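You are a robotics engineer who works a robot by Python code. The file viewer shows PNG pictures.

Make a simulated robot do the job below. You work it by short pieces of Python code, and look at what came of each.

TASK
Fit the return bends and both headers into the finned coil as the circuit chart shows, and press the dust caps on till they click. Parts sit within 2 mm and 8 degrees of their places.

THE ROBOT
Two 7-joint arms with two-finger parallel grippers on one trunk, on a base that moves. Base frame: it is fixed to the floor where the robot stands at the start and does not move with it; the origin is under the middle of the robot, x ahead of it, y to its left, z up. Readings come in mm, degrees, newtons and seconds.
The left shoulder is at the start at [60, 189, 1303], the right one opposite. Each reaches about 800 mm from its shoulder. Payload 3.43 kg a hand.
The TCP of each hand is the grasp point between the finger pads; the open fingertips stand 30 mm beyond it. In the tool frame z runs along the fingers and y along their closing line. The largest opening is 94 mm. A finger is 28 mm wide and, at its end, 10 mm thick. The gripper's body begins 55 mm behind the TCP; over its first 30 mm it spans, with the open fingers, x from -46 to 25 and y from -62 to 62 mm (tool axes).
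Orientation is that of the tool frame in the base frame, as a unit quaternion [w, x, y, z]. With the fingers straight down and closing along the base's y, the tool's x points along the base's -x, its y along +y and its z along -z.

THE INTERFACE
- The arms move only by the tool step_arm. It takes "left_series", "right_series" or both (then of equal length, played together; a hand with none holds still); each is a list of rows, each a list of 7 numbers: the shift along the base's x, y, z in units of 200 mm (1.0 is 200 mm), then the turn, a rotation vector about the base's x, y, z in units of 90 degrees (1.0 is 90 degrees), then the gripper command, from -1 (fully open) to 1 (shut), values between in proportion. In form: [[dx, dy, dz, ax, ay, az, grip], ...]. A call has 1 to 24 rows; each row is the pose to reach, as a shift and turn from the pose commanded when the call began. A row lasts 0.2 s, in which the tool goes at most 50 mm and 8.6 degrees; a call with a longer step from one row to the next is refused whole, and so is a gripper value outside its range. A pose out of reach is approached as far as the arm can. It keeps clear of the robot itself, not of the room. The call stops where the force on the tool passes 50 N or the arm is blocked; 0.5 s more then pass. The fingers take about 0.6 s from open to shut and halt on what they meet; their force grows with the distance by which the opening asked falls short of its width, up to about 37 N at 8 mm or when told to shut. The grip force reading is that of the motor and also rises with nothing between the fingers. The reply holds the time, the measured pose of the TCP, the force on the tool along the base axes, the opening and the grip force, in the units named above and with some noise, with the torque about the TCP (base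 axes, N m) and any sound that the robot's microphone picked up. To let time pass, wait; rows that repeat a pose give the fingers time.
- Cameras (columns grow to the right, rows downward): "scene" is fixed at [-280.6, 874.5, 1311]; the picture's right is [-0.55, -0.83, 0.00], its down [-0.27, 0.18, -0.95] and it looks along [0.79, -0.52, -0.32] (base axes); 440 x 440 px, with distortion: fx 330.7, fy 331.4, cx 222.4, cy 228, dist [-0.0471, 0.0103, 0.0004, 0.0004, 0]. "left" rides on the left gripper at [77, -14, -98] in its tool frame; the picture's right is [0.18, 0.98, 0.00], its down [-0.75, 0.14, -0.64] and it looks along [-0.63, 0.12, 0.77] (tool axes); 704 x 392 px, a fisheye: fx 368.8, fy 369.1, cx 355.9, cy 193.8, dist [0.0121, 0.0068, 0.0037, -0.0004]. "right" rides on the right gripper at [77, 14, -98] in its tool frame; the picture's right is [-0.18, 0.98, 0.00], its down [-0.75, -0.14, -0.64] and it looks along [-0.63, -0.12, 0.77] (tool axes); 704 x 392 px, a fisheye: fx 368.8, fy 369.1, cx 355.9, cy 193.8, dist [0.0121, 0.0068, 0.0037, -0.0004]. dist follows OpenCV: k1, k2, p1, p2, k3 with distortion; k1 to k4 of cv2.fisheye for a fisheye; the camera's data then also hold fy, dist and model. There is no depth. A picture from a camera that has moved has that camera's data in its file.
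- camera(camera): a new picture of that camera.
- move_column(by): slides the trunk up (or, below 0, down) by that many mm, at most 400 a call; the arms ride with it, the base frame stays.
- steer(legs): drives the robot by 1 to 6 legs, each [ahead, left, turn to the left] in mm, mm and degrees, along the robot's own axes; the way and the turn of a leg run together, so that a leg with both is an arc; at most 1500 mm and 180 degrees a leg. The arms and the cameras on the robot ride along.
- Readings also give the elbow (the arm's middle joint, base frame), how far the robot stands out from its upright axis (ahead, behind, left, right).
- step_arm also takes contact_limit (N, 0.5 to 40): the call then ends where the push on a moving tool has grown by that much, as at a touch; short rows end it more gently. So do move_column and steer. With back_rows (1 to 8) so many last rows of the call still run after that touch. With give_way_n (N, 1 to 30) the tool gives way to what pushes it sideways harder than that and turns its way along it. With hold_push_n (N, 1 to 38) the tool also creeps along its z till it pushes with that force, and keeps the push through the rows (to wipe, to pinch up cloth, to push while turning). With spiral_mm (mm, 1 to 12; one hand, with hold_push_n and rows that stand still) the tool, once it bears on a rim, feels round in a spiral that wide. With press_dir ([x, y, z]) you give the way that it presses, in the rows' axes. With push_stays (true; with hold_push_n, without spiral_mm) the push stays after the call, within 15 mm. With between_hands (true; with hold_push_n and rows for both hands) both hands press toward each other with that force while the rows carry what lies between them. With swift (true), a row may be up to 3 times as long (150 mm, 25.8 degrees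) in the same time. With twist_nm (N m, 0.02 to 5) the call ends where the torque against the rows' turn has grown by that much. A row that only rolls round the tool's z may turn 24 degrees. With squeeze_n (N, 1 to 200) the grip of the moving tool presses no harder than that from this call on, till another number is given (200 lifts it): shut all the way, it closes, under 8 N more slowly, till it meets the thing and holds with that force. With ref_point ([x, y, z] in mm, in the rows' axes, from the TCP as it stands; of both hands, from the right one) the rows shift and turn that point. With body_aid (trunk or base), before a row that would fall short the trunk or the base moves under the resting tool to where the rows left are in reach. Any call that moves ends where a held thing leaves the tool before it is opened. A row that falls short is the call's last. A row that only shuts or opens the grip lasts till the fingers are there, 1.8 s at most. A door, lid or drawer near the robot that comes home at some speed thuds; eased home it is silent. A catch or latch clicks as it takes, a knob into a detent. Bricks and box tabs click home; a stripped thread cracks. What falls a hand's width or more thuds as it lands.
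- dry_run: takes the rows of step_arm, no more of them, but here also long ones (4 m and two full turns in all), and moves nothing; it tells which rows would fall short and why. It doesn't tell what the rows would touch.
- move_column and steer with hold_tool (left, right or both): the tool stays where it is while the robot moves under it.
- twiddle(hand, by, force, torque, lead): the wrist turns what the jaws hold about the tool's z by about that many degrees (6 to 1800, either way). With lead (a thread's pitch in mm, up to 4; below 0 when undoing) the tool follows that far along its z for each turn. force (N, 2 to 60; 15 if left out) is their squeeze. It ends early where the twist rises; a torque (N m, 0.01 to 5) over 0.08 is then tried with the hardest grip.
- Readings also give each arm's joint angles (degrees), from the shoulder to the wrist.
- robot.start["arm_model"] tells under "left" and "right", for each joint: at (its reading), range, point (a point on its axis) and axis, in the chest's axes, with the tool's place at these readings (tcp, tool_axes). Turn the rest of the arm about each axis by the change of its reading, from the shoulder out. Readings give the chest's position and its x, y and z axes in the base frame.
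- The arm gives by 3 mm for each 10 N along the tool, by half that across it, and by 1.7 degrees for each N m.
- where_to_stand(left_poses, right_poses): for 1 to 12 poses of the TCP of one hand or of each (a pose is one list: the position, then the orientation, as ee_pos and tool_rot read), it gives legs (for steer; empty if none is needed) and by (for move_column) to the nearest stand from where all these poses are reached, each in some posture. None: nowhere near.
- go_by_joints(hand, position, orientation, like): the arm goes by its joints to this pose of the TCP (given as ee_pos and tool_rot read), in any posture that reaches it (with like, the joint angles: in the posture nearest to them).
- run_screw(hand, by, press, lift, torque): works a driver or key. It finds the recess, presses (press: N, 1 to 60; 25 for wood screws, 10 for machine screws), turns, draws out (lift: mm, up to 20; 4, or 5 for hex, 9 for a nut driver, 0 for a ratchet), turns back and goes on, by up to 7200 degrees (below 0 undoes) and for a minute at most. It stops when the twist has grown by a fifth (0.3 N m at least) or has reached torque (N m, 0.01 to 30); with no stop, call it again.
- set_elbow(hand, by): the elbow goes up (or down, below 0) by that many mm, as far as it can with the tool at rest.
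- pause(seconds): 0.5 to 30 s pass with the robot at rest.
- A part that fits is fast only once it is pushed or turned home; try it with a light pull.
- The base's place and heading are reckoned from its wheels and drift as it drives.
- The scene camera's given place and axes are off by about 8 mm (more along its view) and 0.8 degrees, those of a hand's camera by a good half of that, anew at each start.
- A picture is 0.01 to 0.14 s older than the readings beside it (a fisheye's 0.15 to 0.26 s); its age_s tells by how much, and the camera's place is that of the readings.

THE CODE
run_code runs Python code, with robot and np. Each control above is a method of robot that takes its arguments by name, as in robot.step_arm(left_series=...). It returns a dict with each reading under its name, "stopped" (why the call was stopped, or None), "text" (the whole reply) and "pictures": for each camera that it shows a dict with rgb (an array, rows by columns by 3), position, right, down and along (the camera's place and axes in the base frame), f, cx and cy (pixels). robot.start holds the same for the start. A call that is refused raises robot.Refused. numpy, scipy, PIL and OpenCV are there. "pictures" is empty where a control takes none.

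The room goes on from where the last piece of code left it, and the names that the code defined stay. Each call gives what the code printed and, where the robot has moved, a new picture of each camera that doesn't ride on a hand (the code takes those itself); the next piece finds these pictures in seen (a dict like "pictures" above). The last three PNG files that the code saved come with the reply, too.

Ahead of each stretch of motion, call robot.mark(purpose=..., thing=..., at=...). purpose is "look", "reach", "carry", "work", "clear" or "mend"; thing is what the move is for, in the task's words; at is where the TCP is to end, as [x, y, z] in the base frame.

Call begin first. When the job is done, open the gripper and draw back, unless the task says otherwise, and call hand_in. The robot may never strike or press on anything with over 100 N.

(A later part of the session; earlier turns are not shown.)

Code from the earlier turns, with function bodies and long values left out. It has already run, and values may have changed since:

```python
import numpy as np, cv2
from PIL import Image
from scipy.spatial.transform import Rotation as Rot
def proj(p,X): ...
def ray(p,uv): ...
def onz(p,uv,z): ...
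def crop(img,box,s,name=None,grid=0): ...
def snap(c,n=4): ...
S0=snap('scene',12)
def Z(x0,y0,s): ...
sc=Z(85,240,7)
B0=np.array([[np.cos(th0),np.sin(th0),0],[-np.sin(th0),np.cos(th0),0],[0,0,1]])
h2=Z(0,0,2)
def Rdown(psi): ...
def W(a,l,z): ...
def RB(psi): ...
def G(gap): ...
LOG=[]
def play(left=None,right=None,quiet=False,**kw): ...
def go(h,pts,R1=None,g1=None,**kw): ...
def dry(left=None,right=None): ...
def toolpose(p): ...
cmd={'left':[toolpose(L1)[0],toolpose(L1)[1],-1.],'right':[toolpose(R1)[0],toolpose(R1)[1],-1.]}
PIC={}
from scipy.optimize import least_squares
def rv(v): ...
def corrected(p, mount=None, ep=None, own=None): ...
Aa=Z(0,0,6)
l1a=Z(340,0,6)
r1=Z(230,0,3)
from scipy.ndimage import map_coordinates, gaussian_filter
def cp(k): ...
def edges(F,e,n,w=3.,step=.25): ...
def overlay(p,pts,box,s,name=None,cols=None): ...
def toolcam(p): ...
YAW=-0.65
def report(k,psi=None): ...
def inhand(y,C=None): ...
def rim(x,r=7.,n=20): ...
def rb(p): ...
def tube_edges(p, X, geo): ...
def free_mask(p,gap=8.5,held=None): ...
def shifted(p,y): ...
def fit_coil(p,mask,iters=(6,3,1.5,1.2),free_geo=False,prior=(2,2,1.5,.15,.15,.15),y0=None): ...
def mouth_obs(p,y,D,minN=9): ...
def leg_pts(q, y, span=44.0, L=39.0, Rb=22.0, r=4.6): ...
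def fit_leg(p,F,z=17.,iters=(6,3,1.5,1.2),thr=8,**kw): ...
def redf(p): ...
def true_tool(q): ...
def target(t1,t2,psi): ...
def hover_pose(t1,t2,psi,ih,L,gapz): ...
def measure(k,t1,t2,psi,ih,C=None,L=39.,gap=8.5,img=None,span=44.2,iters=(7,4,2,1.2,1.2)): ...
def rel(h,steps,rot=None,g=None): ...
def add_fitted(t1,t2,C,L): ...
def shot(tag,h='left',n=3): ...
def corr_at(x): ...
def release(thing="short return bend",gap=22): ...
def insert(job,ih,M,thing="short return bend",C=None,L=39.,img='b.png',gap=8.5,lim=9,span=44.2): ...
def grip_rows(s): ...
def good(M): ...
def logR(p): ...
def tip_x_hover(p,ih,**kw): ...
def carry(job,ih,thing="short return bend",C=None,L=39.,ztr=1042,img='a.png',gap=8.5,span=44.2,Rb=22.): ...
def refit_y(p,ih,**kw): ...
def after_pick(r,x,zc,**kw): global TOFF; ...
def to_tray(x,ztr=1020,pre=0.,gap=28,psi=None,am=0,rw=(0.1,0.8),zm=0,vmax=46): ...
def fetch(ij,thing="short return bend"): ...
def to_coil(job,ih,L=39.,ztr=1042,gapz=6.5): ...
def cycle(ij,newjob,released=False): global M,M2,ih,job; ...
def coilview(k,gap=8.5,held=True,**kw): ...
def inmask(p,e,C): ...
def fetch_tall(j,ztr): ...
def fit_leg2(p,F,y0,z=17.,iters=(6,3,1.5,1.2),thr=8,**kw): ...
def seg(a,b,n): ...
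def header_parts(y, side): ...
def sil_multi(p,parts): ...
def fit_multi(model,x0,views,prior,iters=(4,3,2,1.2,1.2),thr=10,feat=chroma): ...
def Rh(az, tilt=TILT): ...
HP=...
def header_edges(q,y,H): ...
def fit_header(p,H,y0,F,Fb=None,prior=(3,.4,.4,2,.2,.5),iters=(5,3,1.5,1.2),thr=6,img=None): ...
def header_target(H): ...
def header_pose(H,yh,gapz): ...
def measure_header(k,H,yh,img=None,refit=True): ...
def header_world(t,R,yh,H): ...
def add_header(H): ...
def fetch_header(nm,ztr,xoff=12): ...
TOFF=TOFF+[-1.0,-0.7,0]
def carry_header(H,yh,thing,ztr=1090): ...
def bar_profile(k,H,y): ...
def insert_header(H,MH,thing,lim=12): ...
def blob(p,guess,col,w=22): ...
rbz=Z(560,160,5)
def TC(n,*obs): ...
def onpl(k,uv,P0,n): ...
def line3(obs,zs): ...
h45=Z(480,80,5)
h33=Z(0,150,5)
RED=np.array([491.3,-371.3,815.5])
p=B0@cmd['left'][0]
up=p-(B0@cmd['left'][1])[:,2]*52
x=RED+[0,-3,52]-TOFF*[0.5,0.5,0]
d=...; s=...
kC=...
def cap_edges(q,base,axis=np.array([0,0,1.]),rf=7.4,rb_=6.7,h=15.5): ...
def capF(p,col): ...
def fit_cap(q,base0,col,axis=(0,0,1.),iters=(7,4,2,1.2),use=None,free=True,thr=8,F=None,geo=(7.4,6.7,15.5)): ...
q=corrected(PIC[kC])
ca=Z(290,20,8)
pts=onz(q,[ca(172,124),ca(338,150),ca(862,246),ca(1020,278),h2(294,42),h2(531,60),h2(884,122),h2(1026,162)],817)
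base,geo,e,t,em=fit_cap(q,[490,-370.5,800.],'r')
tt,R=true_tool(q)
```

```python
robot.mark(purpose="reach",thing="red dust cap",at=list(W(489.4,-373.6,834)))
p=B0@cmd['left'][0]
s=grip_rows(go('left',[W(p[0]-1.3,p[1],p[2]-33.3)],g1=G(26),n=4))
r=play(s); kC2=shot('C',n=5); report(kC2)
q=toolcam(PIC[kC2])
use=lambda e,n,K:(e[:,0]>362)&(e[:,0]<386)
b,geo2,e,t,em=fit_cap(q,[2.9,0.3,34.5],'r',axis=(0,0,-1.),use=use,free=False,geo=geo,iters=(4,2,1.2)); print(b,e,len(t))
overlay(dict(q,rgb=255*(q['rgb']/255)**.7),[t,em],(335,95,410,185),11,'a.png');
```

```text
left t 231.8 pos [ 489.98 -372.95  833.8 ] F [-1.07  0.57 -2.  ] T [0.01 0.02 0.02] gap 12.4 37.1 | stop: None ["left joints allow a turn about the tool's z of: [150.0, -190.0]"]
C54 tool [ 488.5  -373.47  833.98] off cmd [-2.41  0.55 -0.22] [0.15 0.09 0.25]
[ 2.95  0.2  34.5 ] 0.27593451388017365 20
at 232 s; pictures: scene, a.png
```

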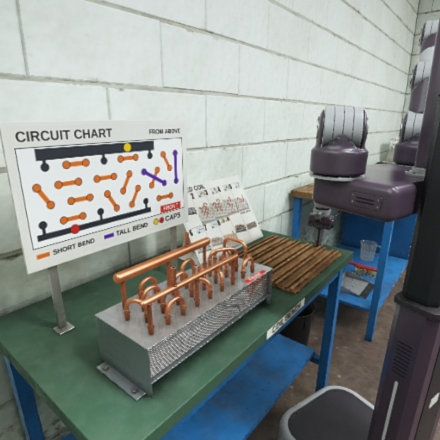

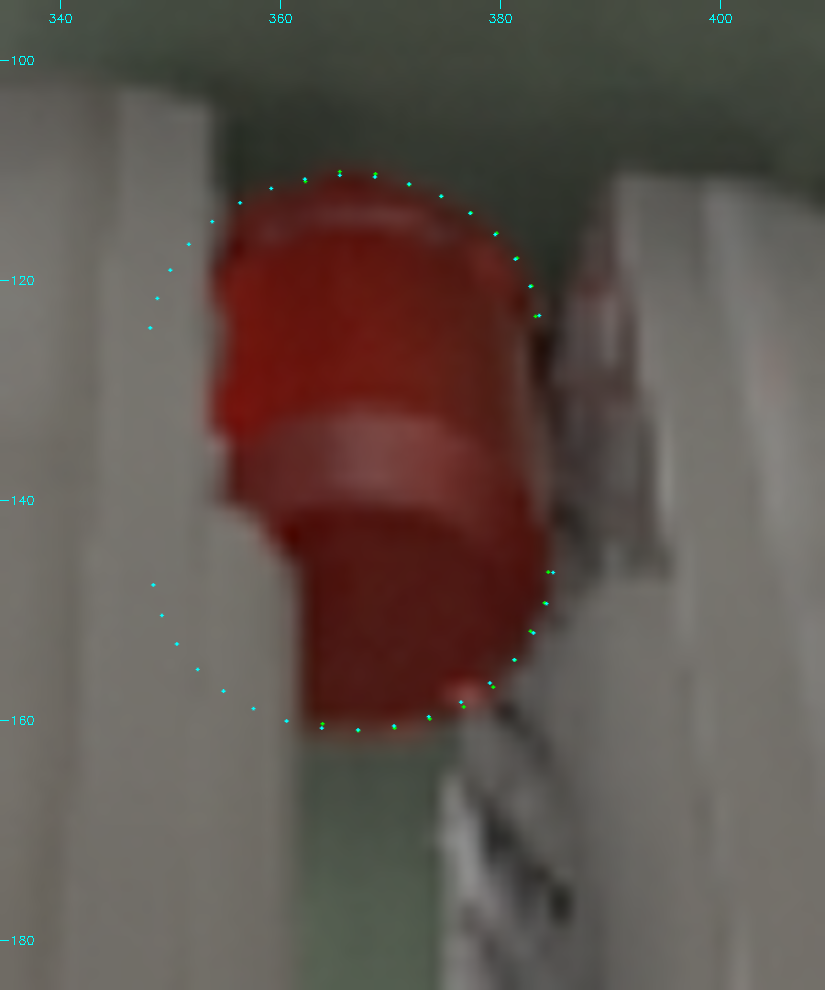

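```python
capin=b.copy(); CAPGEO=geo.copy()
def stub_top(H):
    mid,az=header_target(H); return mid+Rdown(az)@[H['stub'],0,0]+[0,0,H['L']-8+44.7]
ST=stub_top(HP['thin']); print(ST)
psi=135; x=ST+[0,0,28]-Rdown(psi)@capin-corr_at(ST)+[1,0.5,0]; p=B0@cmd['left'][0]
for am in (530,560,505):
    s=go('left',[W(p[0],p[1]+5,p[2]+90),W(am,60,1085),W(x[0],x[1],x[2]+4),W(*x)][:3]+[],RB(psi),rad=[55,150],rw=(0.15,0.9))
    d=dry(s); print(len(s),d)
    if 'every row' in d: break
print([tuple(np.round(B0@a).tolist()) for a,_,_ in s[8:]])
if 'every row' in d:
    robot.mark(purpose="carry",thing="red dust cap",at=list(W(x[0],x[1],x[2]-40)))
    r=play(s); print(r['left_joint angles'])
    kS=shot('H',n=5); report(kS)
    p=corrected(PIC[kS]); m=free_mask(p,gap=12.4,held=(seg([3,0,18],[3,0,35],5),8)); y,e,N,D,_=fit_coil(p,m,iters=(7,4,2,1.2,1.2)); print(y,e,N,len(D)); q=shifted(p,y)
    overlay(q,[np.concatenate([d[2][d[4]] for d in D]),proj(q,rim(ST,4.76))],(100,0,600,270),2.8,'b.png')
    overlay(q,[proj(q,rim(ST,4.76))],(335,50,410,170),9,'a.png')
```

```text
[ 453.7   495.16 1033.01]
24 every row is in reach
[(514.0, -114.0, 1020.0), (518.0, -72.0, 1035.0), (521.0, -30.0, 1050.0), (522.0, 13.0, 1062.0), (521.0, 56.0, 1072.0), (519.0, 100.0, 1080.0), (515.0, 144.0, 1086.0), (509.0, 188.0, 1089.0), (502.0, 232.0, 1091.0), (495.0, 276.0, 1092.0), (488.0, 320.0, 1094.0), (480.0, 364.0, 1095.0), (473.0, 408.0, 1097.0), (466.0, 452.0, 1098.0), (461.0, 481.0, 1099.0), (460.0, 491.0, 1100.0)]
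left t 237.6 pos [ 460.23  491.78 1099.5 ] F [ 0.6   0.22 -0.1 ] T [-0.01  0.   -0.01] gap 12.4 37.3 | stop: None ["left joints allow a turn about the tool's z of: [60.0, -280.0]"]
[84.8, 37.2, 8.9, 96.7, 0.0, 37.3, -111.2]
H55 tool [ 458.33  491.83 1098.85] off cmd [-1.34  0.72 -0.68] [-0.18  0.08 -0.03]
[-2.76  1.84  1.   -0.09 -0.01  0.08] 0.23719556454601184 160 20
at 238 s; pictures: scene, b.png, a.png
```

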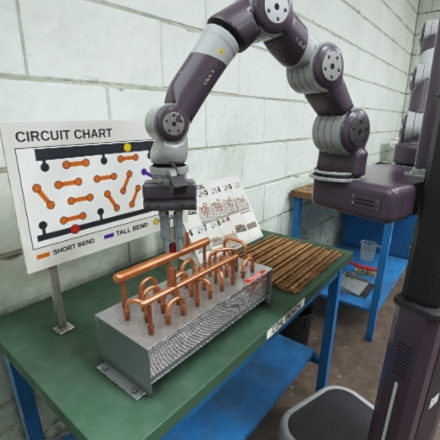

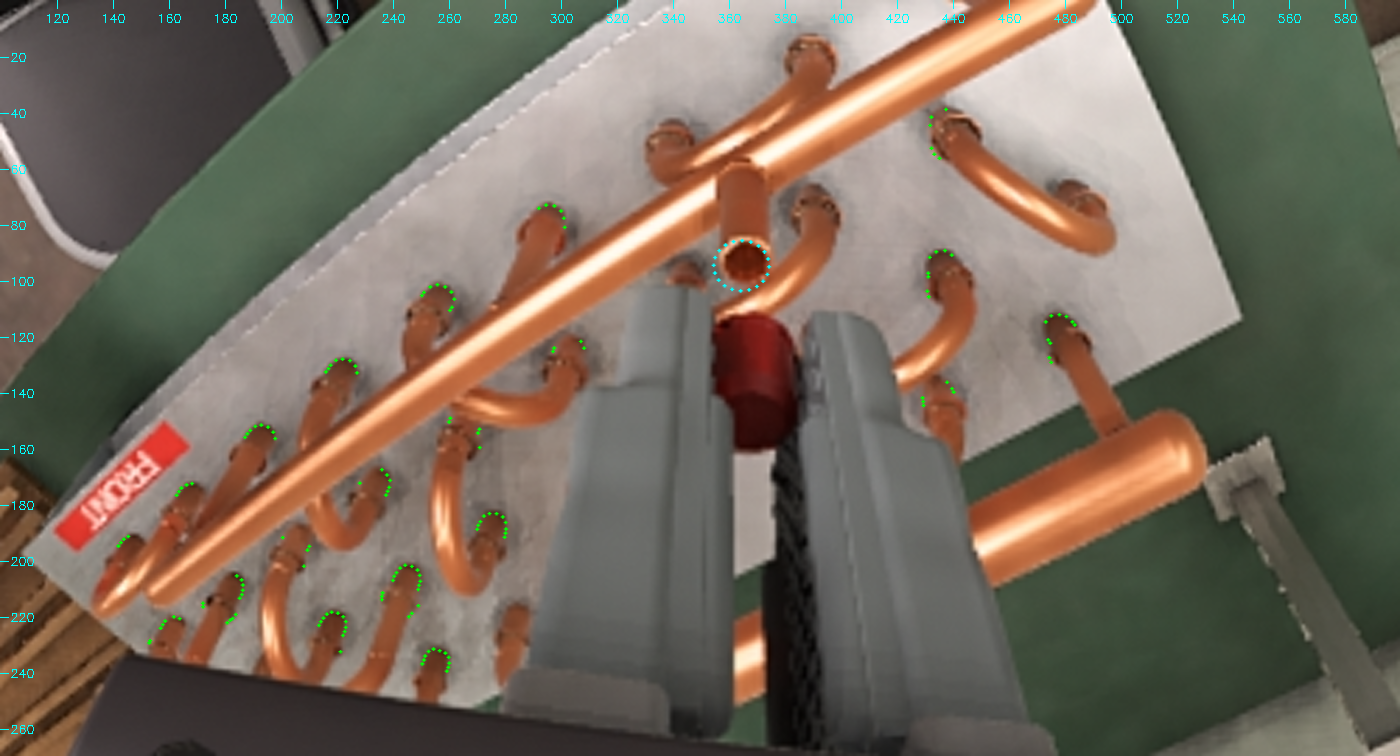

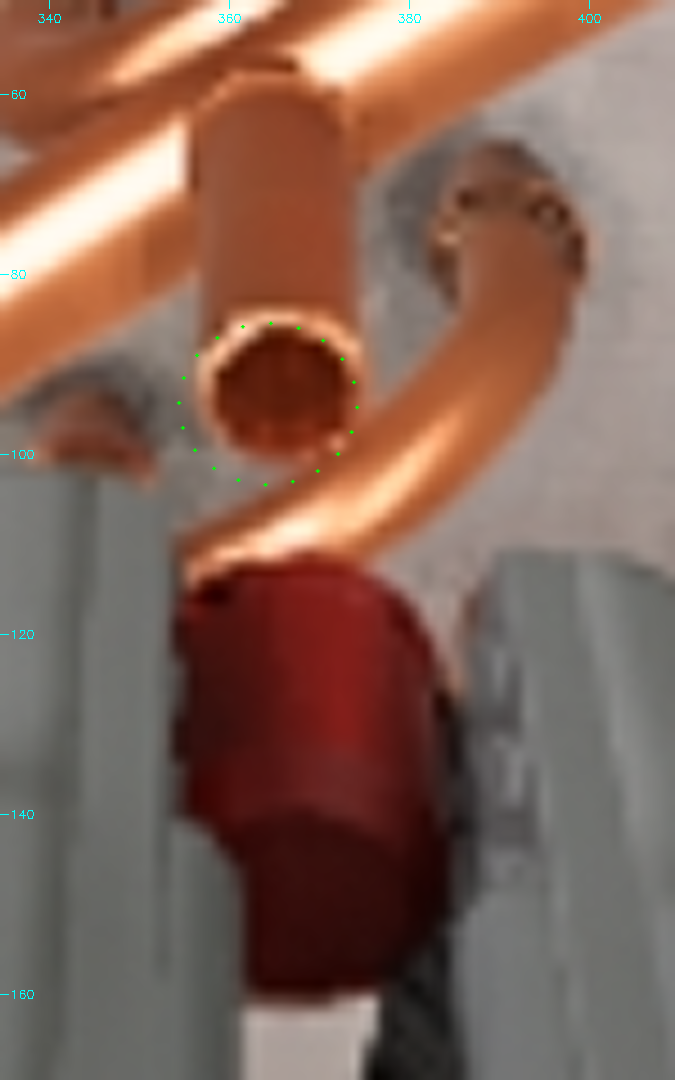

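```python
def ring_center(p,uv,rad,iters=3):
    # fits the dark bore's outline as a check on a hand-picked centre
    F=-gaussian_filter(p['rgb'][...,1],.4); c=np.array(uv,float); t=np.linspace(0,2*np.pi,24,endpoint=False); n=np.c_[np.cos(t),np.sin(t)]; r=np.array(rad,float)
    for i in range(iters):
        e=c+n*r; off,gm,ok=edges(F,e,n,2); ok&=gm>10; A=np.c_[n,n**2]; d=np.linalg.lstsq(A[ok],off[ok],rcond=None)[0]; c=c+d[:2]; r=r+d[2:]
    return c,r,ok.sum()
print(ring_center(q,(365.8,92.6),(7.5,6.8)))
uv=np.array([365.8,92.5]); dr=ray(q,uv)[0]; o=q['position']; t,R=true_tool(q)
mid,az=header_target(HP['thin']); ax=Rdown(az)[:,0]
for z in (1031,1032,1033,1034,1035):
    X=o+dr*(z-o[2])/dr[2]; print(z,X,'along bar',(X-mid)@ax,'across',(X-mid)@Rdown(az)[:,1],'cap to stub',X-(t+R@capin))
qq=toolcam(PIC[kS]); print(fit_cap(qq,capin,'r',axis=(0,0,-1.),use=use,free=False,geo=CAPGEO,iters=(2,1.2))[:3])
```

```text
(array([365.92,  93.19]), array([7.66, 6.93]), np.int64(24))
1031 [ 453.97  495.87 1031.  ] along bar 66.71774214190945 across 0.26600308181891363 cap to stub [  0.33   0.2  -34.41]
1032 [ 453.6   496.11 1032.  ] along bar 66.94919926030467 across -0.10661967873152889 cap to stub [ -0.04   0.43 -33.41]
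1033 [ 453.23  496.35 1033.  ] along bar 67.18065637869984 across -0.47924243928191373 cap to stub [ -0.41   0.67 -32.41]
1034 [ 452.86  496.58 1034.  ] along bar 67.412113497095 across -0.8518651998323553 cap to stub [ -0.78   0.9  -31.41]
1035 [ 452.49  496.82 1035.  ] along bar 67.64357061549016 across -1.2244879603827972 cap to stub [ -1.15   1.14 -30.41]
(array([ 2.74,  0.05, 34.5 ]), array([ 7.24,  6.8 , 16.57]), np.float64(0.263113839488734))
at 238 s; pictures: none, as the robot has not moved
```

```python
zt=t[2]-33.4; print('tool z where the cap meets the stub',zt, 'given z offset',y[2])
robot.mark(purpose="work",thing="red dust cap",at=list(W(t[0],t[1]+0.5,zt-14)))
s=rel('left',[(0.05,0.45,z) for z in (-5,-10,-15,-20,-25,-30,-33,-36,-39,-42,-45,-48,-50)])
r=play(s,contact_limit=6)
kS2=shot('I',n=4); report(kS2)
p=corrected(PIC[kS2]); y2,e,N,D,_=fit_coil(p,free_mask(p,gap=12.4,held=(seg([3,0,18],[3,0,75],9),8)),iters=(7,4,2,1.2,1.2)); q2=shifted(p,y2); t2,R2=true_tool(q2); print(y2,e,N,'tool',t2,'moved',t2-t,'on by',zt-t2[2])
PIC['Sh']=snap('scene',6); crop(PIC['Sh']['rgb'],(140,230,210,310),10,'b.png',10)
crop(PIC[kS2]['rgb'],(335,60,410,180),8,'a.png',20);
```

```text
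tool z where the cap meets the stub 1066.5165485463363 given z offset 0.998273625353202
left t 240.7 pos [ 459.12  491.62 1054.6 ] F [-0.25 -0.13 -0.1 ] T [-0.01  0.   -0.03] gap 12.4 37.0 | stop: stopped in row 13 (left hand): the force on the tool changed by as much as was asked; the commanded pose now lies on the row's line, as far along as the tool got ["left joints allow a turn about the tool's z of: [60.0, -280.0]", "stopped in row 13 (left hand): the force on the tool changed by as much as was asked; the commanded pose now lies on the row's line, as far along as the tool got"]
I56 tool [ 459.07  492.18 1054.7 ] off cmd [-0.05  0.55  0.1 ] [-0.2   0.05  0.03]
[-2.49  0.64 -0.48  0.04  0.03  0.04] 0.23922259134065066 91 tool [ 456.57  492.92 1054.17] moved [  0.93  -0.69 -45.75] on by 12.34682244362034
at 241 s; pictures: scene, b.png, a.png
```

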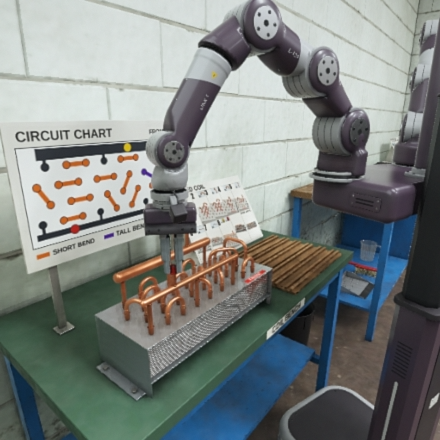

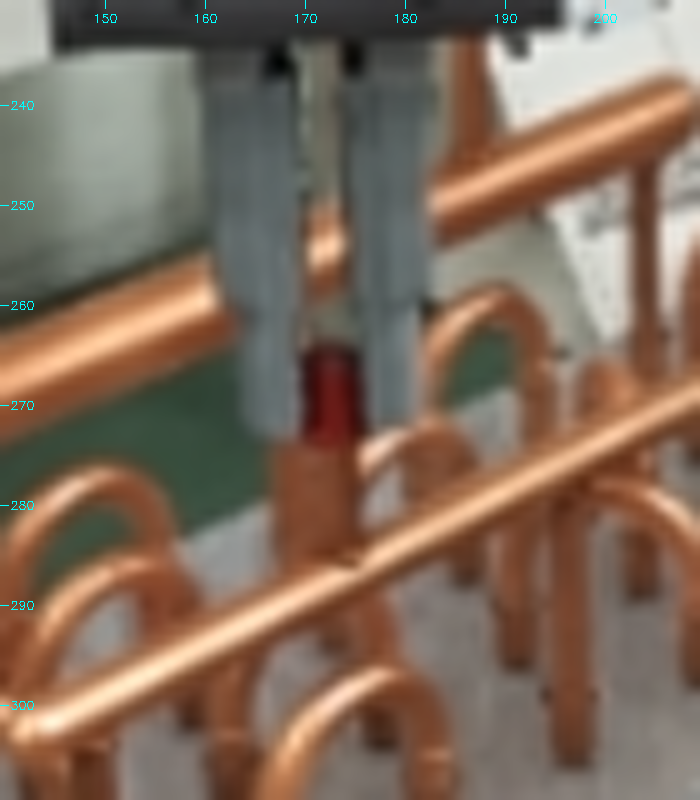

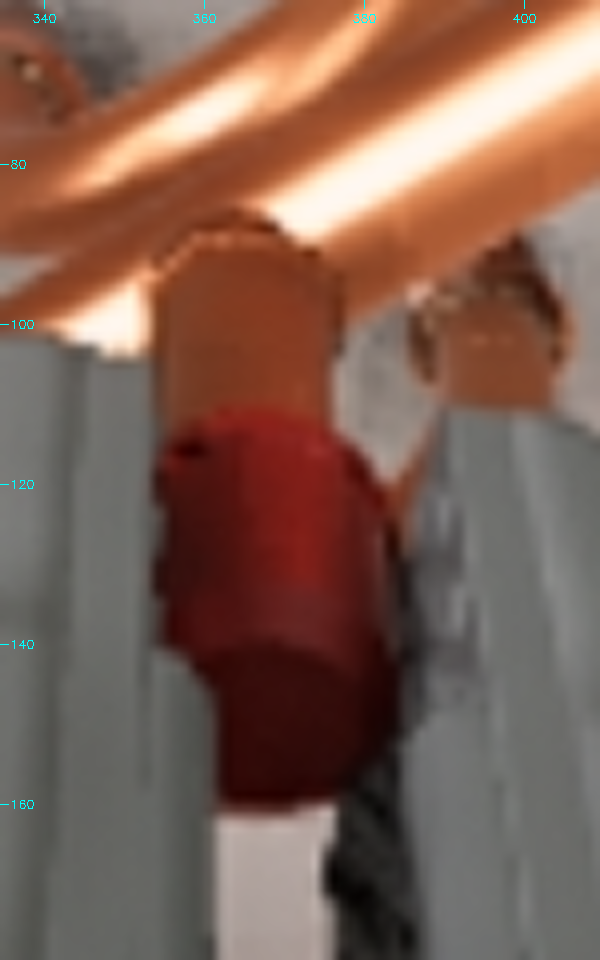

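```python
cmd['left'][0]=np.r_[s[-1][0][:2],t2[2]+0.3]
robot.mark(purpose="work",thing="red dust cap",at=list(cmd['left'][0]-[0,0,2]))
r=play(rel('left',[(0,0,-3),(0,0,-6),(0,0,-9)]+[(0,0,-11)]*3))
print(r['text'])
kS3=shot('I',n=4); p=corrected(PIC[kS3]); y2,e,N,D,_=fit_coil(p,free_mask(p,gap=12.4,held=(seg([3,0,18],[3,0,75],9),8)),iters=(7,4,2,1.2,1.2)); t3,R3=true_tool(shifted(p,y2)); print(y2,e,N,'on by',zt-t3[2],'given dz',toolpose(PIC[kS3])[0][2]-toolpose(PIC[kS2])[0][2])
Image.fromarray(np.hstack([crop(PIC[k]['rgb'],(335,60,410,180),8,None,20) for k in (kS2,kS3)])).save('a.png')
```

```text
left t 242.1 pos [ 458.68  491.56 1053.4 ] F [-1.39 -0.06 21.9 ] T [0.04 0.13 0.02] gap 12.4 37.5 | stop: None ["left joints allow a turn about the tool's z of: [60.0, -280.0]", 'heard: snap']
t: 242.1
left_ee_pos: [279.0, 611.7, 1053.4]
left_tool_rot: [-0.001, 0.23, 0.973, 0.003]
left_ft_force: [-1.3, -0.5, 21.9]
left_mean force: [-0.62, -0.06, 22.0]
left_ft_torque: [0.0, 0.14, 0.02]
left_finger_gap: 12.4
left_grasp_force: 37.5
left_joint angles: [84.7, 42.8, 11.5, 94.2, -0.4, 31.2, -110.8]
left_elbow: [263.5, 442.7, 1468.5]
right_ee_pos: [367.0, -453.1, 1128.9]
right_tool_rot: [0.002, 0.381, 0.924, 0.001]
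right_ft_force: [-0.2, 0.0, 0.0]
right_mean force: [0.17, -0.12, -0.25]
right_ft_torque: [-0.02, -0.02, 0.01]
right_finger_gap: 94.1
right_grasp_force: 0.1
right_joint angles: [63.8, 25.5, -6.2, 137.8, 0.3, 22.7, -19.3]
right_elbow: [306.9, -327.9, 1573.1]
left joints allow a turn about the tool's z of: [60.0, -280.0]
trunk travel left (down, up): [-861.0, 129.0]
robot x, y, heading: [177.2, -1.3, -0.3]
stands out: [243.0, 233.0, 667.0, 507.0]
chest position: [179.0, -3.6, 1289.8]
chest axes: [[1.0, -0.0023, 0.0005], [0.0023, 1.0, 0.0022], [-0.0005, -0.0022, 1.0]]
heard: snap
[-3.94 -0.03 -0.04  0.08  0.02  0.02] 0.22426689896605434 65 on by 14.028021459860156 given dz -2.1007795165703556
at 242 s; pictures: scene, a.png
```

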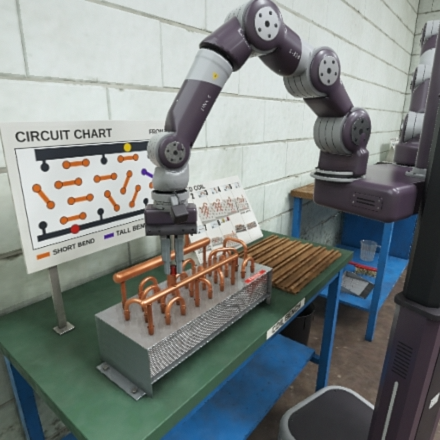

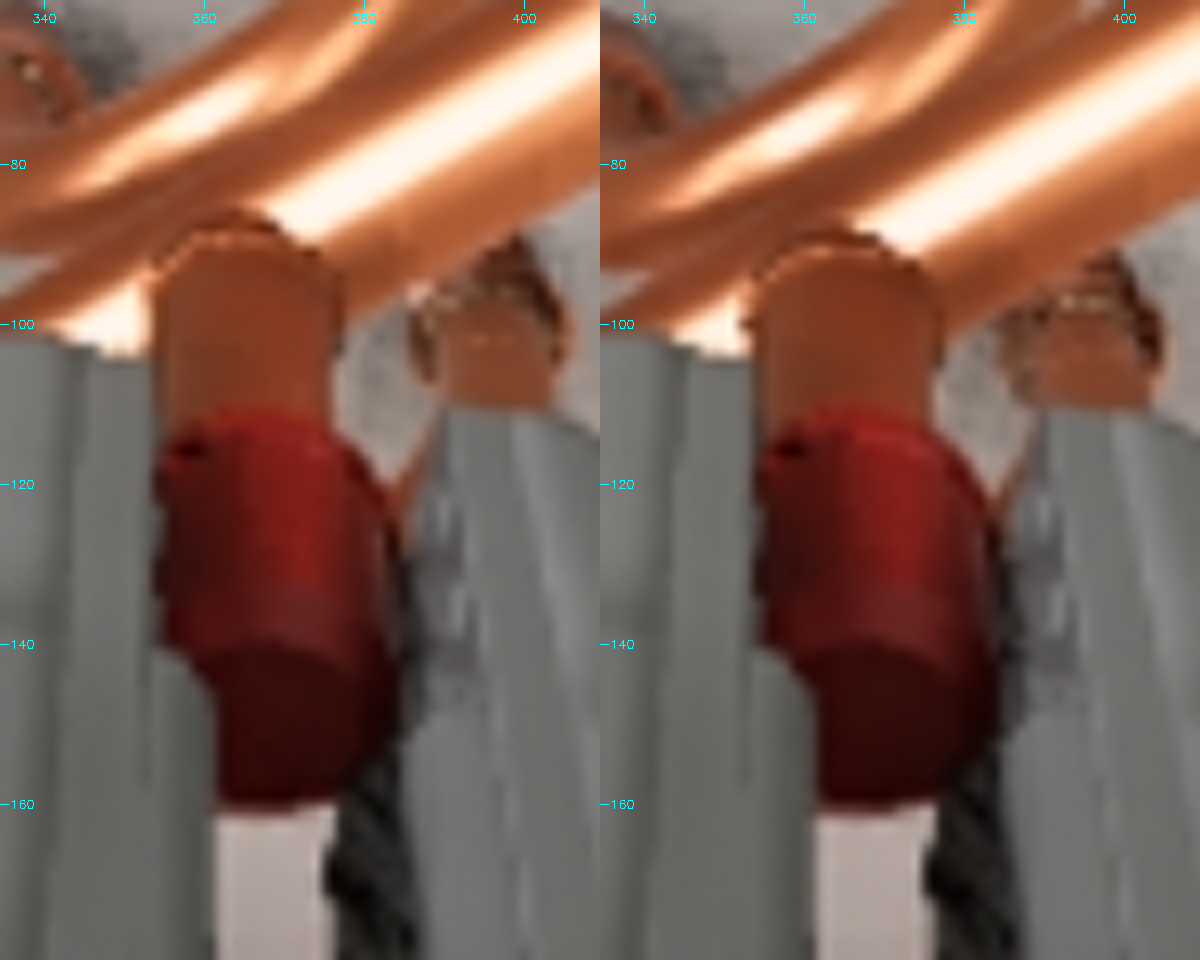

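```python
open('arm.py','w').write('''
AM=robot.start['arm_model']
def fk(h,q,chest_p,chest_R):
    m=AM[h]; R=np.eye(3); t=np.zeros(3); pts=[]; axes=[]; Rs=[]
    for i in range(7):
        p=np.array(m['point'][i]); a=np.array(m['axis'][i]); a=a/np.linalg.norm(a)
        pts.append(R@p+t); axes.append(R@a)
        Ri=Rot.from_rotvec(a*np.radians(q[i]-m['at'][i])).as_matrix(); t=R@(p-Ri@p)+t; R=R@Ri
    tcp=R@np.array(m['tcp'])+t; Rt=R@np.array(m['tool_axes']).T
    f=lambda x:chest_R@x+chest_p
    return np.array([f(p) for p in pts]),np.array([chest_R@a for a in axes]),f(tcp),chest_R@Rt
def fk_r(h,r): return fk(h,r[h+'_joint angles'],B0@np.array(r['chest position']),B0@np.array(r['chest axes']).T)
def cyl(c0,c1,r0,r1=None,n=5,m=20,cap=True):
    r1=r0 if r1 is None else r1; a=(c1-c0)/np.linalg.norm(c1-c0); u=np.cross(a,[0.3,0.5,0.81]); u/=np.linalg.norm(u); v=np.cross(a,u); t=np.linspace(0,2*np.pi,m,endpoint=False)
    U=np.outer(np.cos(t),u)+np.outer(np.sin(t),v)
    P=[c0+(c1-c0)*f+U*(r0+(r1-r0)*f) for f in np.linspace(0,1,n)]
    if cap: P+=[c0+U*r0/2,c1+U*r1/2]
    return np.concatenate(P)
def boxpts(lo,hi,step=12):
    g=[np.linspace(lo[i],hi[i],max(2,int((hi[i]-lo[i])/step)+2)) for i in range(3)]; X=np.stack(np.meshgrid(*g,indexing='ij'),-1).reshape(-1,3)
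    return X[((X==np.array(lo))|(X==np.array(hi))).any(1)]
def hand_pts(h,gap=32):
    s=1 if h=='right' else -1
    return dict(fing=np.r_[boxpts([-14,-gap/2-11,5],[14,gap/2+11,30],10),boxpts([-14,-gap/2-19,-55],[14,gap/2+19,5])],
      body=np.r_[boxpts([-46,-62,-85],[25,62,-55]),boxpts([-46,-58,-112],[30,58,-85])],
      cam=np.r_[boxpts([62,s*14-24,-130],[108,s*14+24,-86]),boxpts([30,s*14-20,-150],[85,s*14+20,-120])],
      flange=cyl(np.array([0,0,-112.]),np.array([0,0,-185.]),36,n=7))
def link_pts(P,A):
    f=(P[5]-P[3]); f/=np.linalg.norm(f)
    return dict(wrist=cyl(P[5]-A[5]*40,P[5]+A[5]*40,33,n=7),fore=cyl(P[3]+f*100,P[5]-f*20,36,36,n=14),fore0=cyl(P[3]+f*30,P[3]+f*100,43,n=6),elbow=cyl(P[3]-A[3]*54,P[3]+A[3]*54,46,n=7),
       up2=cyl(P[2],P[3],46,n=10),j3=cyl(P[2]-A[2]*58,P[2]+A[2]*58,48))
''')
exec(open('arm.py').read())
def draw_arm(S,r,h,name,box,s):
    P,A,t,R=fk_r(h,r); q=corrected(S); a=crop(S['rgb'],box,s)
    parts={k:v@R.T+t for k,v in hand_pts(h,r[h+'_finger_gap']).items()}; parts.update(link_pts(P,A))
    for i,(k,v) in enumerate(parts.items()):
        u=(proj(q,v)-box[:2]+.5)*s; cv2.polylines(a,[cv2.convexHull(u.astype(np.float32)).astype(np.int32)],True,[(0,255,0),(255,255,0),(0,255,255)][i%3],1,cv2.LINE_AA)
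    Image.fromarray(a).save(name); print(t,B0@np.array(r[h+'_ee_pos']))
PIC['S3']=snap('scene',8)
draw_arm(PIC['S3'],LOG[-1],'left','a.png',(110,0,390,290),4.4)
rr_=[l_ for l_ in LOG if abs(l_['t']-223.3)<.1][0]
draw_arm(PIC['S2'],rr_,'left','b.png',(130,10,390,300),4.4)
draw_arm(S0,robot.start,'left','c.png',(230,0,440,210),5.5)
```

```text
[ 457.72  492.41 1055.5 ] [ 458.68  491.56 1053.4 ]
[ 450.83  415.64 1007.11] [ 452.55  415.9  1006.8 ]
[ 464.53   87.49 1184.02] [ 465.4    89.66 1182.4 ]
at 242 s; pictures: a.png, b.png, c.png
```

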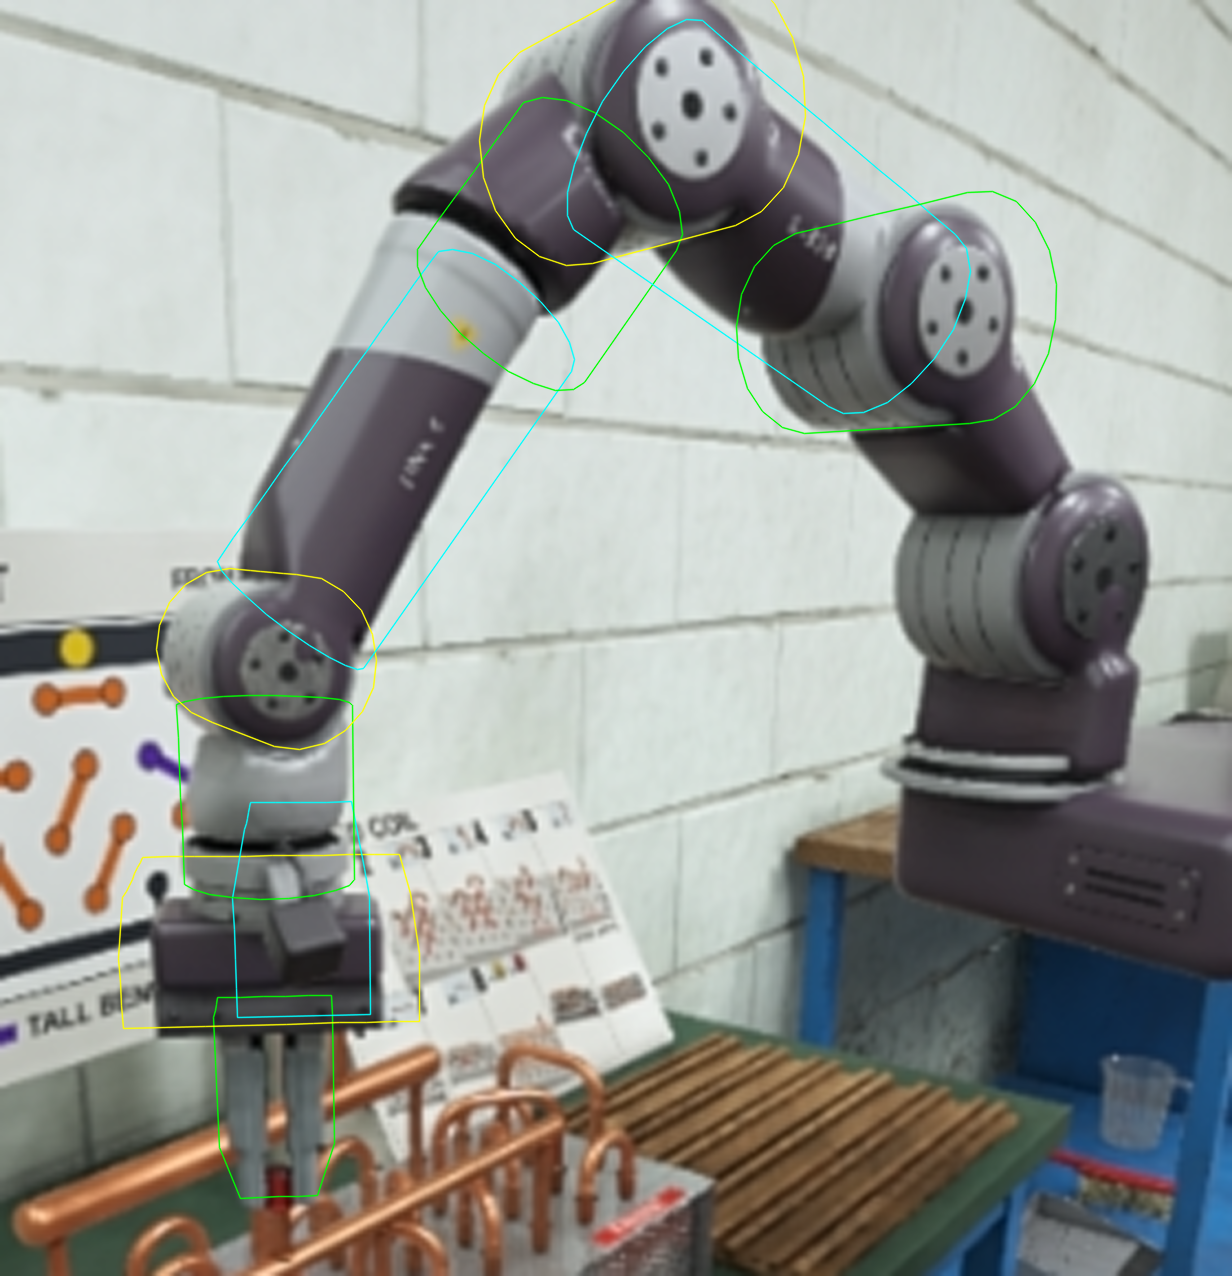

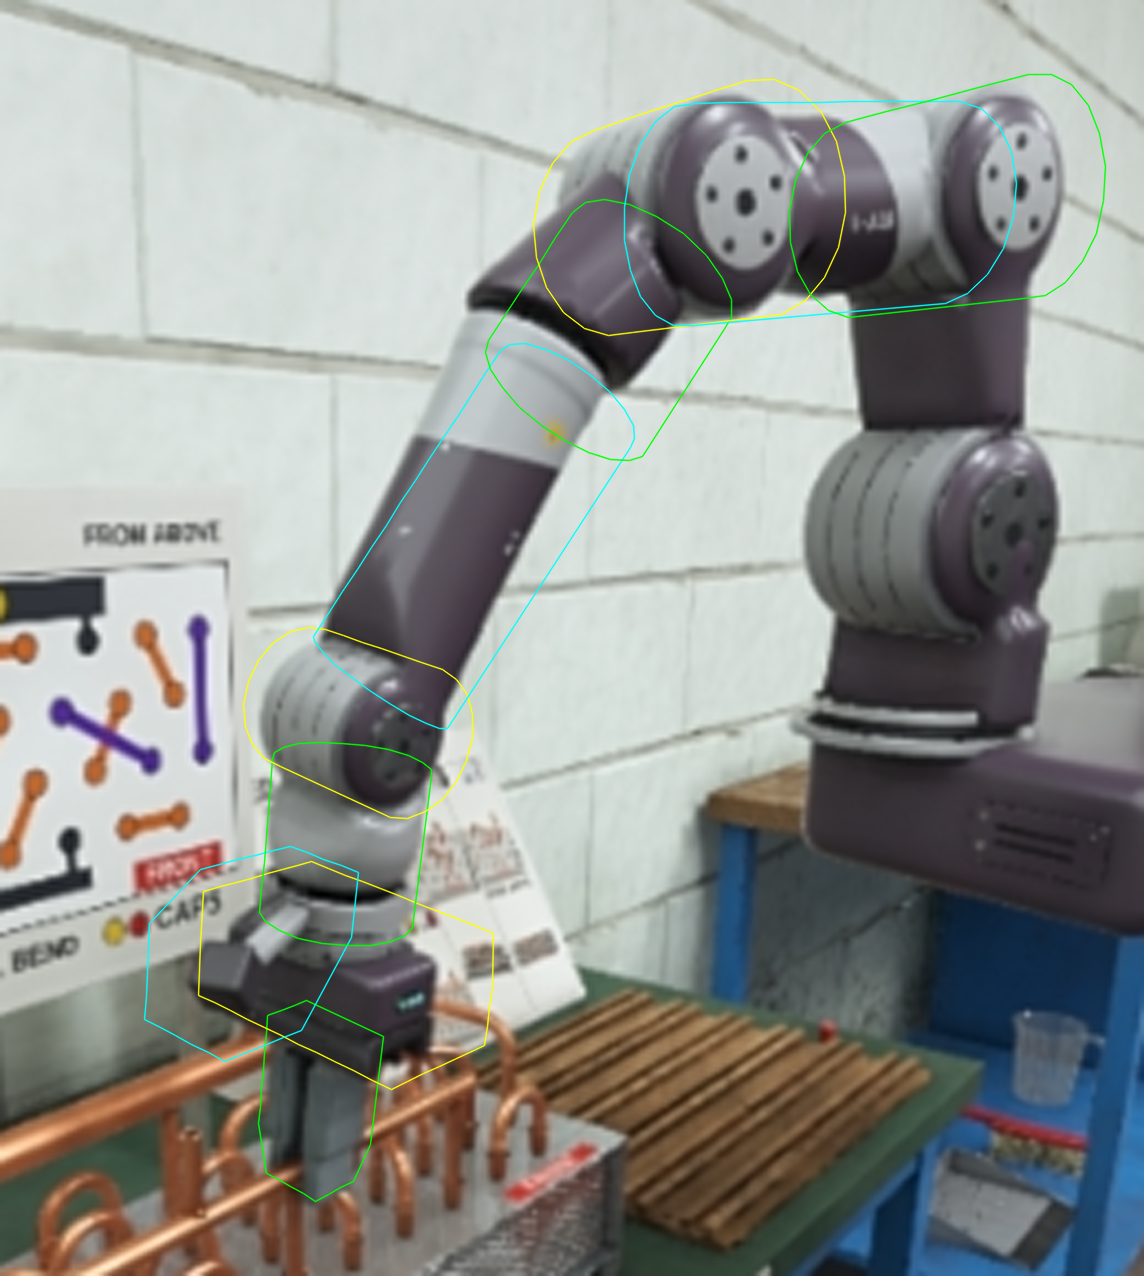

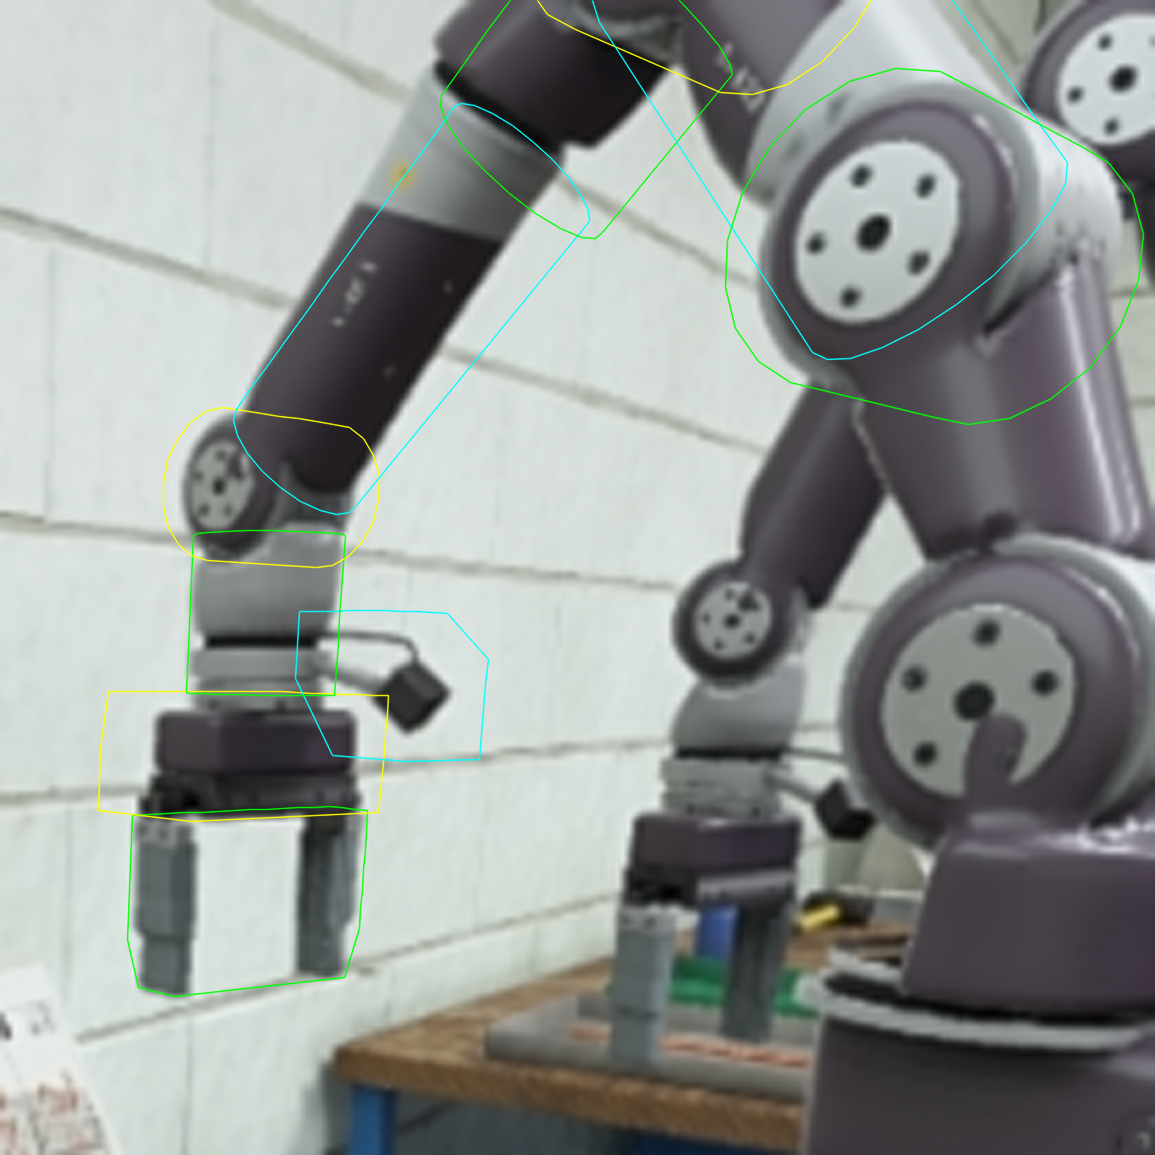

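```python
open('clear.py','w').write('''
def hand_pts(h,gap=30):
    s=1 if h=='right' else -1
    return dict(fing=np.r_[boxpts([-14,-gap/2-11,5],[14,gap/2+11,30],10),boxpts([-14,-gap/2-17,-55],[14,gap/2+17,5])],
      body=np.r_[boxpts([-46,-52,-85],[25,52,-55]),boxpts([-46,-50,-108],[28,50,-85])],
      cam=np.r_[boxpts([64,s*14-17,-126],[104,s*14+17,-88]),boxpts([30,s*8-14,-140],[88,s*14+10,-112])],
      flange=cyl(np.array([0,0,-108.]),np.array([0,0,-185.]),35,n=7))
HPTS=hand_pts('right')
def arm_pts(w,f,lat,n,j6ax):
    el=w-270.5*f-34.6*n
    return dict(wrist=cyl(w-j6ax*39,w+j6ax*39,30,n=7),yoke=np.r_[cyl(w-f*20+j6ax*14,w-f*70+j6ax*8,26,n=5),cyl(w-f*20-j6ax*14,w-f*70-j6ax*8,26,n=5)],fore=cyl(w-f*184,w-f*50,36,33,n=12),fore0=cyl(w-f*245,w-f*184,45,n=6),elbow=cyl(el-lat*54,el+lat*54,44,n=8)),el
def link_pts(P,A):
    f=P[5]-P[4]; f/=np.linalg.norm(f); n=np.cross(f,A[3]); n*=np.sign(n[2]); return arm_pts(P[5],f,A[3],n,A[5])[0]
def obox(c,axes,half): return (np.array(c,float),np.array(axes,float),np.array(half,float))
Yb=rv([0,0,-0.8]).T
su=np.array([894-746.6,84-88.5,1064-803.]); sL=np.linalg.norm(su); su/=sL; sl_=np.array([0.016,1,0]); sl_-=su*(su@sl_); sl_/=np.linalg.norm(sl_); sn=np.cross(sl_,su)
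OBST=dict(chart=obox([770,390,1142.5],Yb,[4,261,166]),post=obox([773,189,1000],Yb,[8,11,200]),wall=obox([1080,220,1000],Yb,[100,2000,1000]),
  sheet=obox(np.array([746.6,88.5,803])+su*sL/2-sl_*211,[su,sl_,sn],[sL/2,211,2]),coil=obox([507,385,900],Yb,[92,235,106]),stub=obox([566,326,1020],Yb,[8,8,24]),stub2=obox([453,495,1015],Yb,[8,8,24]))
def sdf(X,b):
    d=np.abs((X-b[0])@b[1].T)-b[2]; return np.linalg.norm(np.maximum(d,0),axis=1)+np.minimum(d.max(1),0)
def clearance(parts,full=False):
    out={(k,o):sdf(X,b).min() for k,X in parts.items() for o,b in OBST.items()}
    return out if full else min(out.values())
def config(sh,t,R,sig):
    w=t-205*R[:,2]; d=(w-sh)[:2]; r=np.linalg.norm(d); e=np.r_[d/r,0]; lat=np.array([-e[1],e[0],0]); s=np.radians(sig)
    f=e*np.cos(s)-np.array([0,0,np.sin(s)]); n=e*np.sin(s)+np.array([0,0,np.cos(s)]); j6=np.degrees(np.arccos(f@R[:,2])); ax=np.cross(f,R[:,2]); ax/=max(np.linalg.norm(ax),1e-9)
    parts,el=arm_pts(w,f,lat,n,ax); return parts,j6,np.linalg.norm(el-sh),el
def pose_clear(sh,t,R,full=False):
    hp={k:v@R.T+t for k,v in HPTS.items()}; res=clearance(hp,True); feas=[]
    for sig in (26,30,34,38,43,50,58,66):
        parts,j6,L,el=config(sh,t,R,sig)
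        if j6<=54 and L<=318: feas.append(sig)
    for sig in ({feas[0],feas[-1]} if feas else [36]):
        for k,v in clearance(config(sh,t,R,sig)[0],True).items(): res[k]=min(res.get(k,1e9),v)
    return (res if full else min(res.values())),feas
def Rtool(psi,pitch,roll=0): return Rdown(psi)@rv([0,pitch,0])@rv([roll,0,0])
''')
exec(open('clear.py').read())
YEL=np.array([906.7,156.8,800.])
def grasp_pose(psi,pitch,roll=0,xo=0):
    R=Rtool(psi,pitch,roll); c=YEL+[0,0,10.5]; return c-R@np.array([xo,0,24.5-5*abs(np.sin(np.radians(pitch)))]),R
import itertools,time
t0=time.time(); out=[]
for sh in [(480,-140),(500,-170),(525,-197),(545,-160)]:
    best=[]
    for psi in (60,75,90,105,120,135,150,165,180,195):
        for pitch in (-16,-12,-8,-4,0,4):
            t,R=grasp_pose(psi,pitch); c,feas=pose_clear(np.array([*sh,1290.]),t,R)
            if feas: best.append((round(c,1),psi,pitch,feas))
    best.sort(reverse=True); print(sh,best[:6])
print(time.time()-t0, Rtool(90,-8)[:,2])
```

```text
(480, -140) [(np.float64(11.1), 195, 0, [38, 43]), (np.float64(11.1), 180, 0, [38, 43]), (np.float64(11.1), 165, 0, [38, 43]), (np.float64(11.1), 90, 0, [38, 43]), (np.float64(11.1), 75, 0, [38, 43]), (np.float64(9.8), 105, 0, [38, 43])]
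(500, -170) [(np.float64(15.4), 180, 0, [38, 43]), (np.float64(15.4), 90, 0, [38, 43]), (np.float64(15.4), 75, 0, [38, 43]), (np.float64(15.2), 195, -4, [34, 38, 43, 50]), (np.float64(15.1), 195, -8, [30, 34, 38, 43, 50]), (np.float64(15.1), 165, 0, [38, 43])]
(525, -197) [(np.float64(14.7), 195, -8, [30, 34, 38, 43, 50]), (np.float64(14.7), 165, -4, [38, 43]), (np.float64(13.9), 150, -8, [38, 43]), (np.float64(13.2), 195, -4, [34, 38, 43, 50]), (np.float64(12.6), 195, 0, [38, 43]), (np.float64(12.6), 180, 0, [38, 43])]
(545, -160) [(np.float64(15.6), 90, -4, [43, 50]), (np.float64(14.2), 165, -4, [34, 38, 43, 50, 58]), (np.float64(14.0), 195, -4, [34, 38, 43, 50, 58]), (np.float64(14.0), 75, -4, [43, 50]), (np.float64(13.6), 195, 0, [38, 43, 50, 58]), (np.float64(13.6), 180, 0, [38, 43, 50, 58])]
5.900231838226318 [-0.   -0.14 -0.99]
at 242 s; pictures: none, as the robot has not moved
```

```python
from scipy.optimize import minimize
def clear_sig(sh,t,R,sig):
    parts,j6,L,el=config(sh,t,R,sig); parts.update({k:v@R.T+t for k,v in HPTS.items()}); return clearance(parts,True),j6,L
def top(res,n=5): return [(k,round(v,1)) for k,v in sorted(res.items(),key=lambda kv:kv[1])[:n]]
def softmin(v,T=1.5): v=np.array(list(v)); m=v.min(); return m-T*np.log(np.exp(-(v-m)/T).sum())
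def obj(x,amax,rollmax):
    sh=np.array([x[0],x[1],1290.]); t,R=grasp_pose(x[2],x[3],x[4],x[6]); res,j6,L=clear_sig(sh,t,R,x[5])
    pen=max(0,j6-53)*3+max(0,L-312)*1+max(0,x[0]-amax)+max(0,-215-x[1])+max(0,abs(x[4])-rollmax)*5+max(0,abs(x[6])-6)*5+max(0,abs(x[3])-25)*3
    return -softmin(res.values())+pen
for amax in (490,540):
  for psi0 in (90,130,180):
    s=minimize(obj,[amax-10,-170,psi0,-4,0,45,0],args=(amax,4),method='Nelder-Mead',options=dict(maxfev=900,xatol=.3,fatol=.05,initial_simplex=np.array([amax-10,-170,psi0,-4,0,45,0])+np.r_[np.zeros((1,7)),np.diag([-15,20,15,-4,2,6,3])]))
    x=s.x; t,R=grasp_pose(x[2],x[3],x[4],x[6]); res,j6,L=clear_sig(np.array([x[0],x[1],1290.]),t,R,x[5]); print(amax,x,'wrist',t-205*R[:,2],'j6 %.0f L %.0f'%(j6,L),top(res))
```

```text
490 [ 484.53 -166.61   88.96   -1.97   -1.97   36.86    6.  ] wrist [ 898.85  158.83 1039.76] j6 53 L 312 [(('yoke', 'sheet'), np.float64(20.6)), (('fore', 'chart'), np.float64(21.2)), (('fore0', 'chart'), np.float64(22.0)), (('fore', 'sheet'), np.float64(22.7)), (('body', 'wall'), np.float64(23.1))]
490 [ 481.05 -159.24  175.12   -2.93    0.39   35.71    5.99] wrist [ 901.11  158.84 1039.75] j6 52 L 311 [(('yoke', 'sheet'), np.float64(20.3)), (('fore', 'chart'), np.float64(20.5)), (('body', 'wall'), np.float64(20.9)), (('fore0', 'chart'), np.float64(21.2)), (('cam', 'post'), np.float64(21.7))]
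490 [ 489.98 -187.66  195.88   -7.98    0.99   44.09    4.32] wrist [ 879.18  153.06 1037.65] j6 39 L 312 [(('fore', 'chart'), np.float64(19.3)), (('wrist', 'sheet'), np.float64(20.3)), (('body', 'wall'), np.float64(20.7)), (('cam', 'post'), np.float64(21.5)), (('yoke', 'sheet'), np.float64(22.0))]
540 [ 538.35 -193.69   89.11   -2.06   -2.17   50.58    5.99] wrist [ 898.06  159.2  1039.72] j6 39 L 312 [(('body', 'wall'), np.float64(23.4)), (('fore0', 'chart'), np.float64(23.5)), (('yoke', 'sheet'), np.float64(24.1)), (('fore', 'sheet'), np.float64(24.6)), (('body', 'sheet'), np.float64(31.8))]
540 [ 511.55 -211.16  149.62   -4.68   -1.53   34.48   -5.91] wrist [ 882.4   163.96 1038.26] j6 53 L 312 [(('body', 'wall'), np.float64(18.7)), (('fore', 'chart'), np.float64(20.8)), (('cam', 'post'), np.float64(21.0)), (('yoke', 'sheet'), np.float64(26.0)), (('fore', 'sheet'), np.float64(28.3))]
540 [ 539.88 -181.09  178.3    -0.6     1.32   51.28    2.09] wrist [ 906.53  162.11 1039.9 ] j6 39 L 312 [(('cam', 'post'), np.float64(23.0)), (('wrist', 'wall'), np.float64(23.8)), (('body', 'wall'), np.float64(24.3)), (('fore0', 'chart'), np.float64(24.5)), (('yoke', 'sheet'), np.float64(25.3))]
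at 242 s; pictures: none, as the robot has not moved
```

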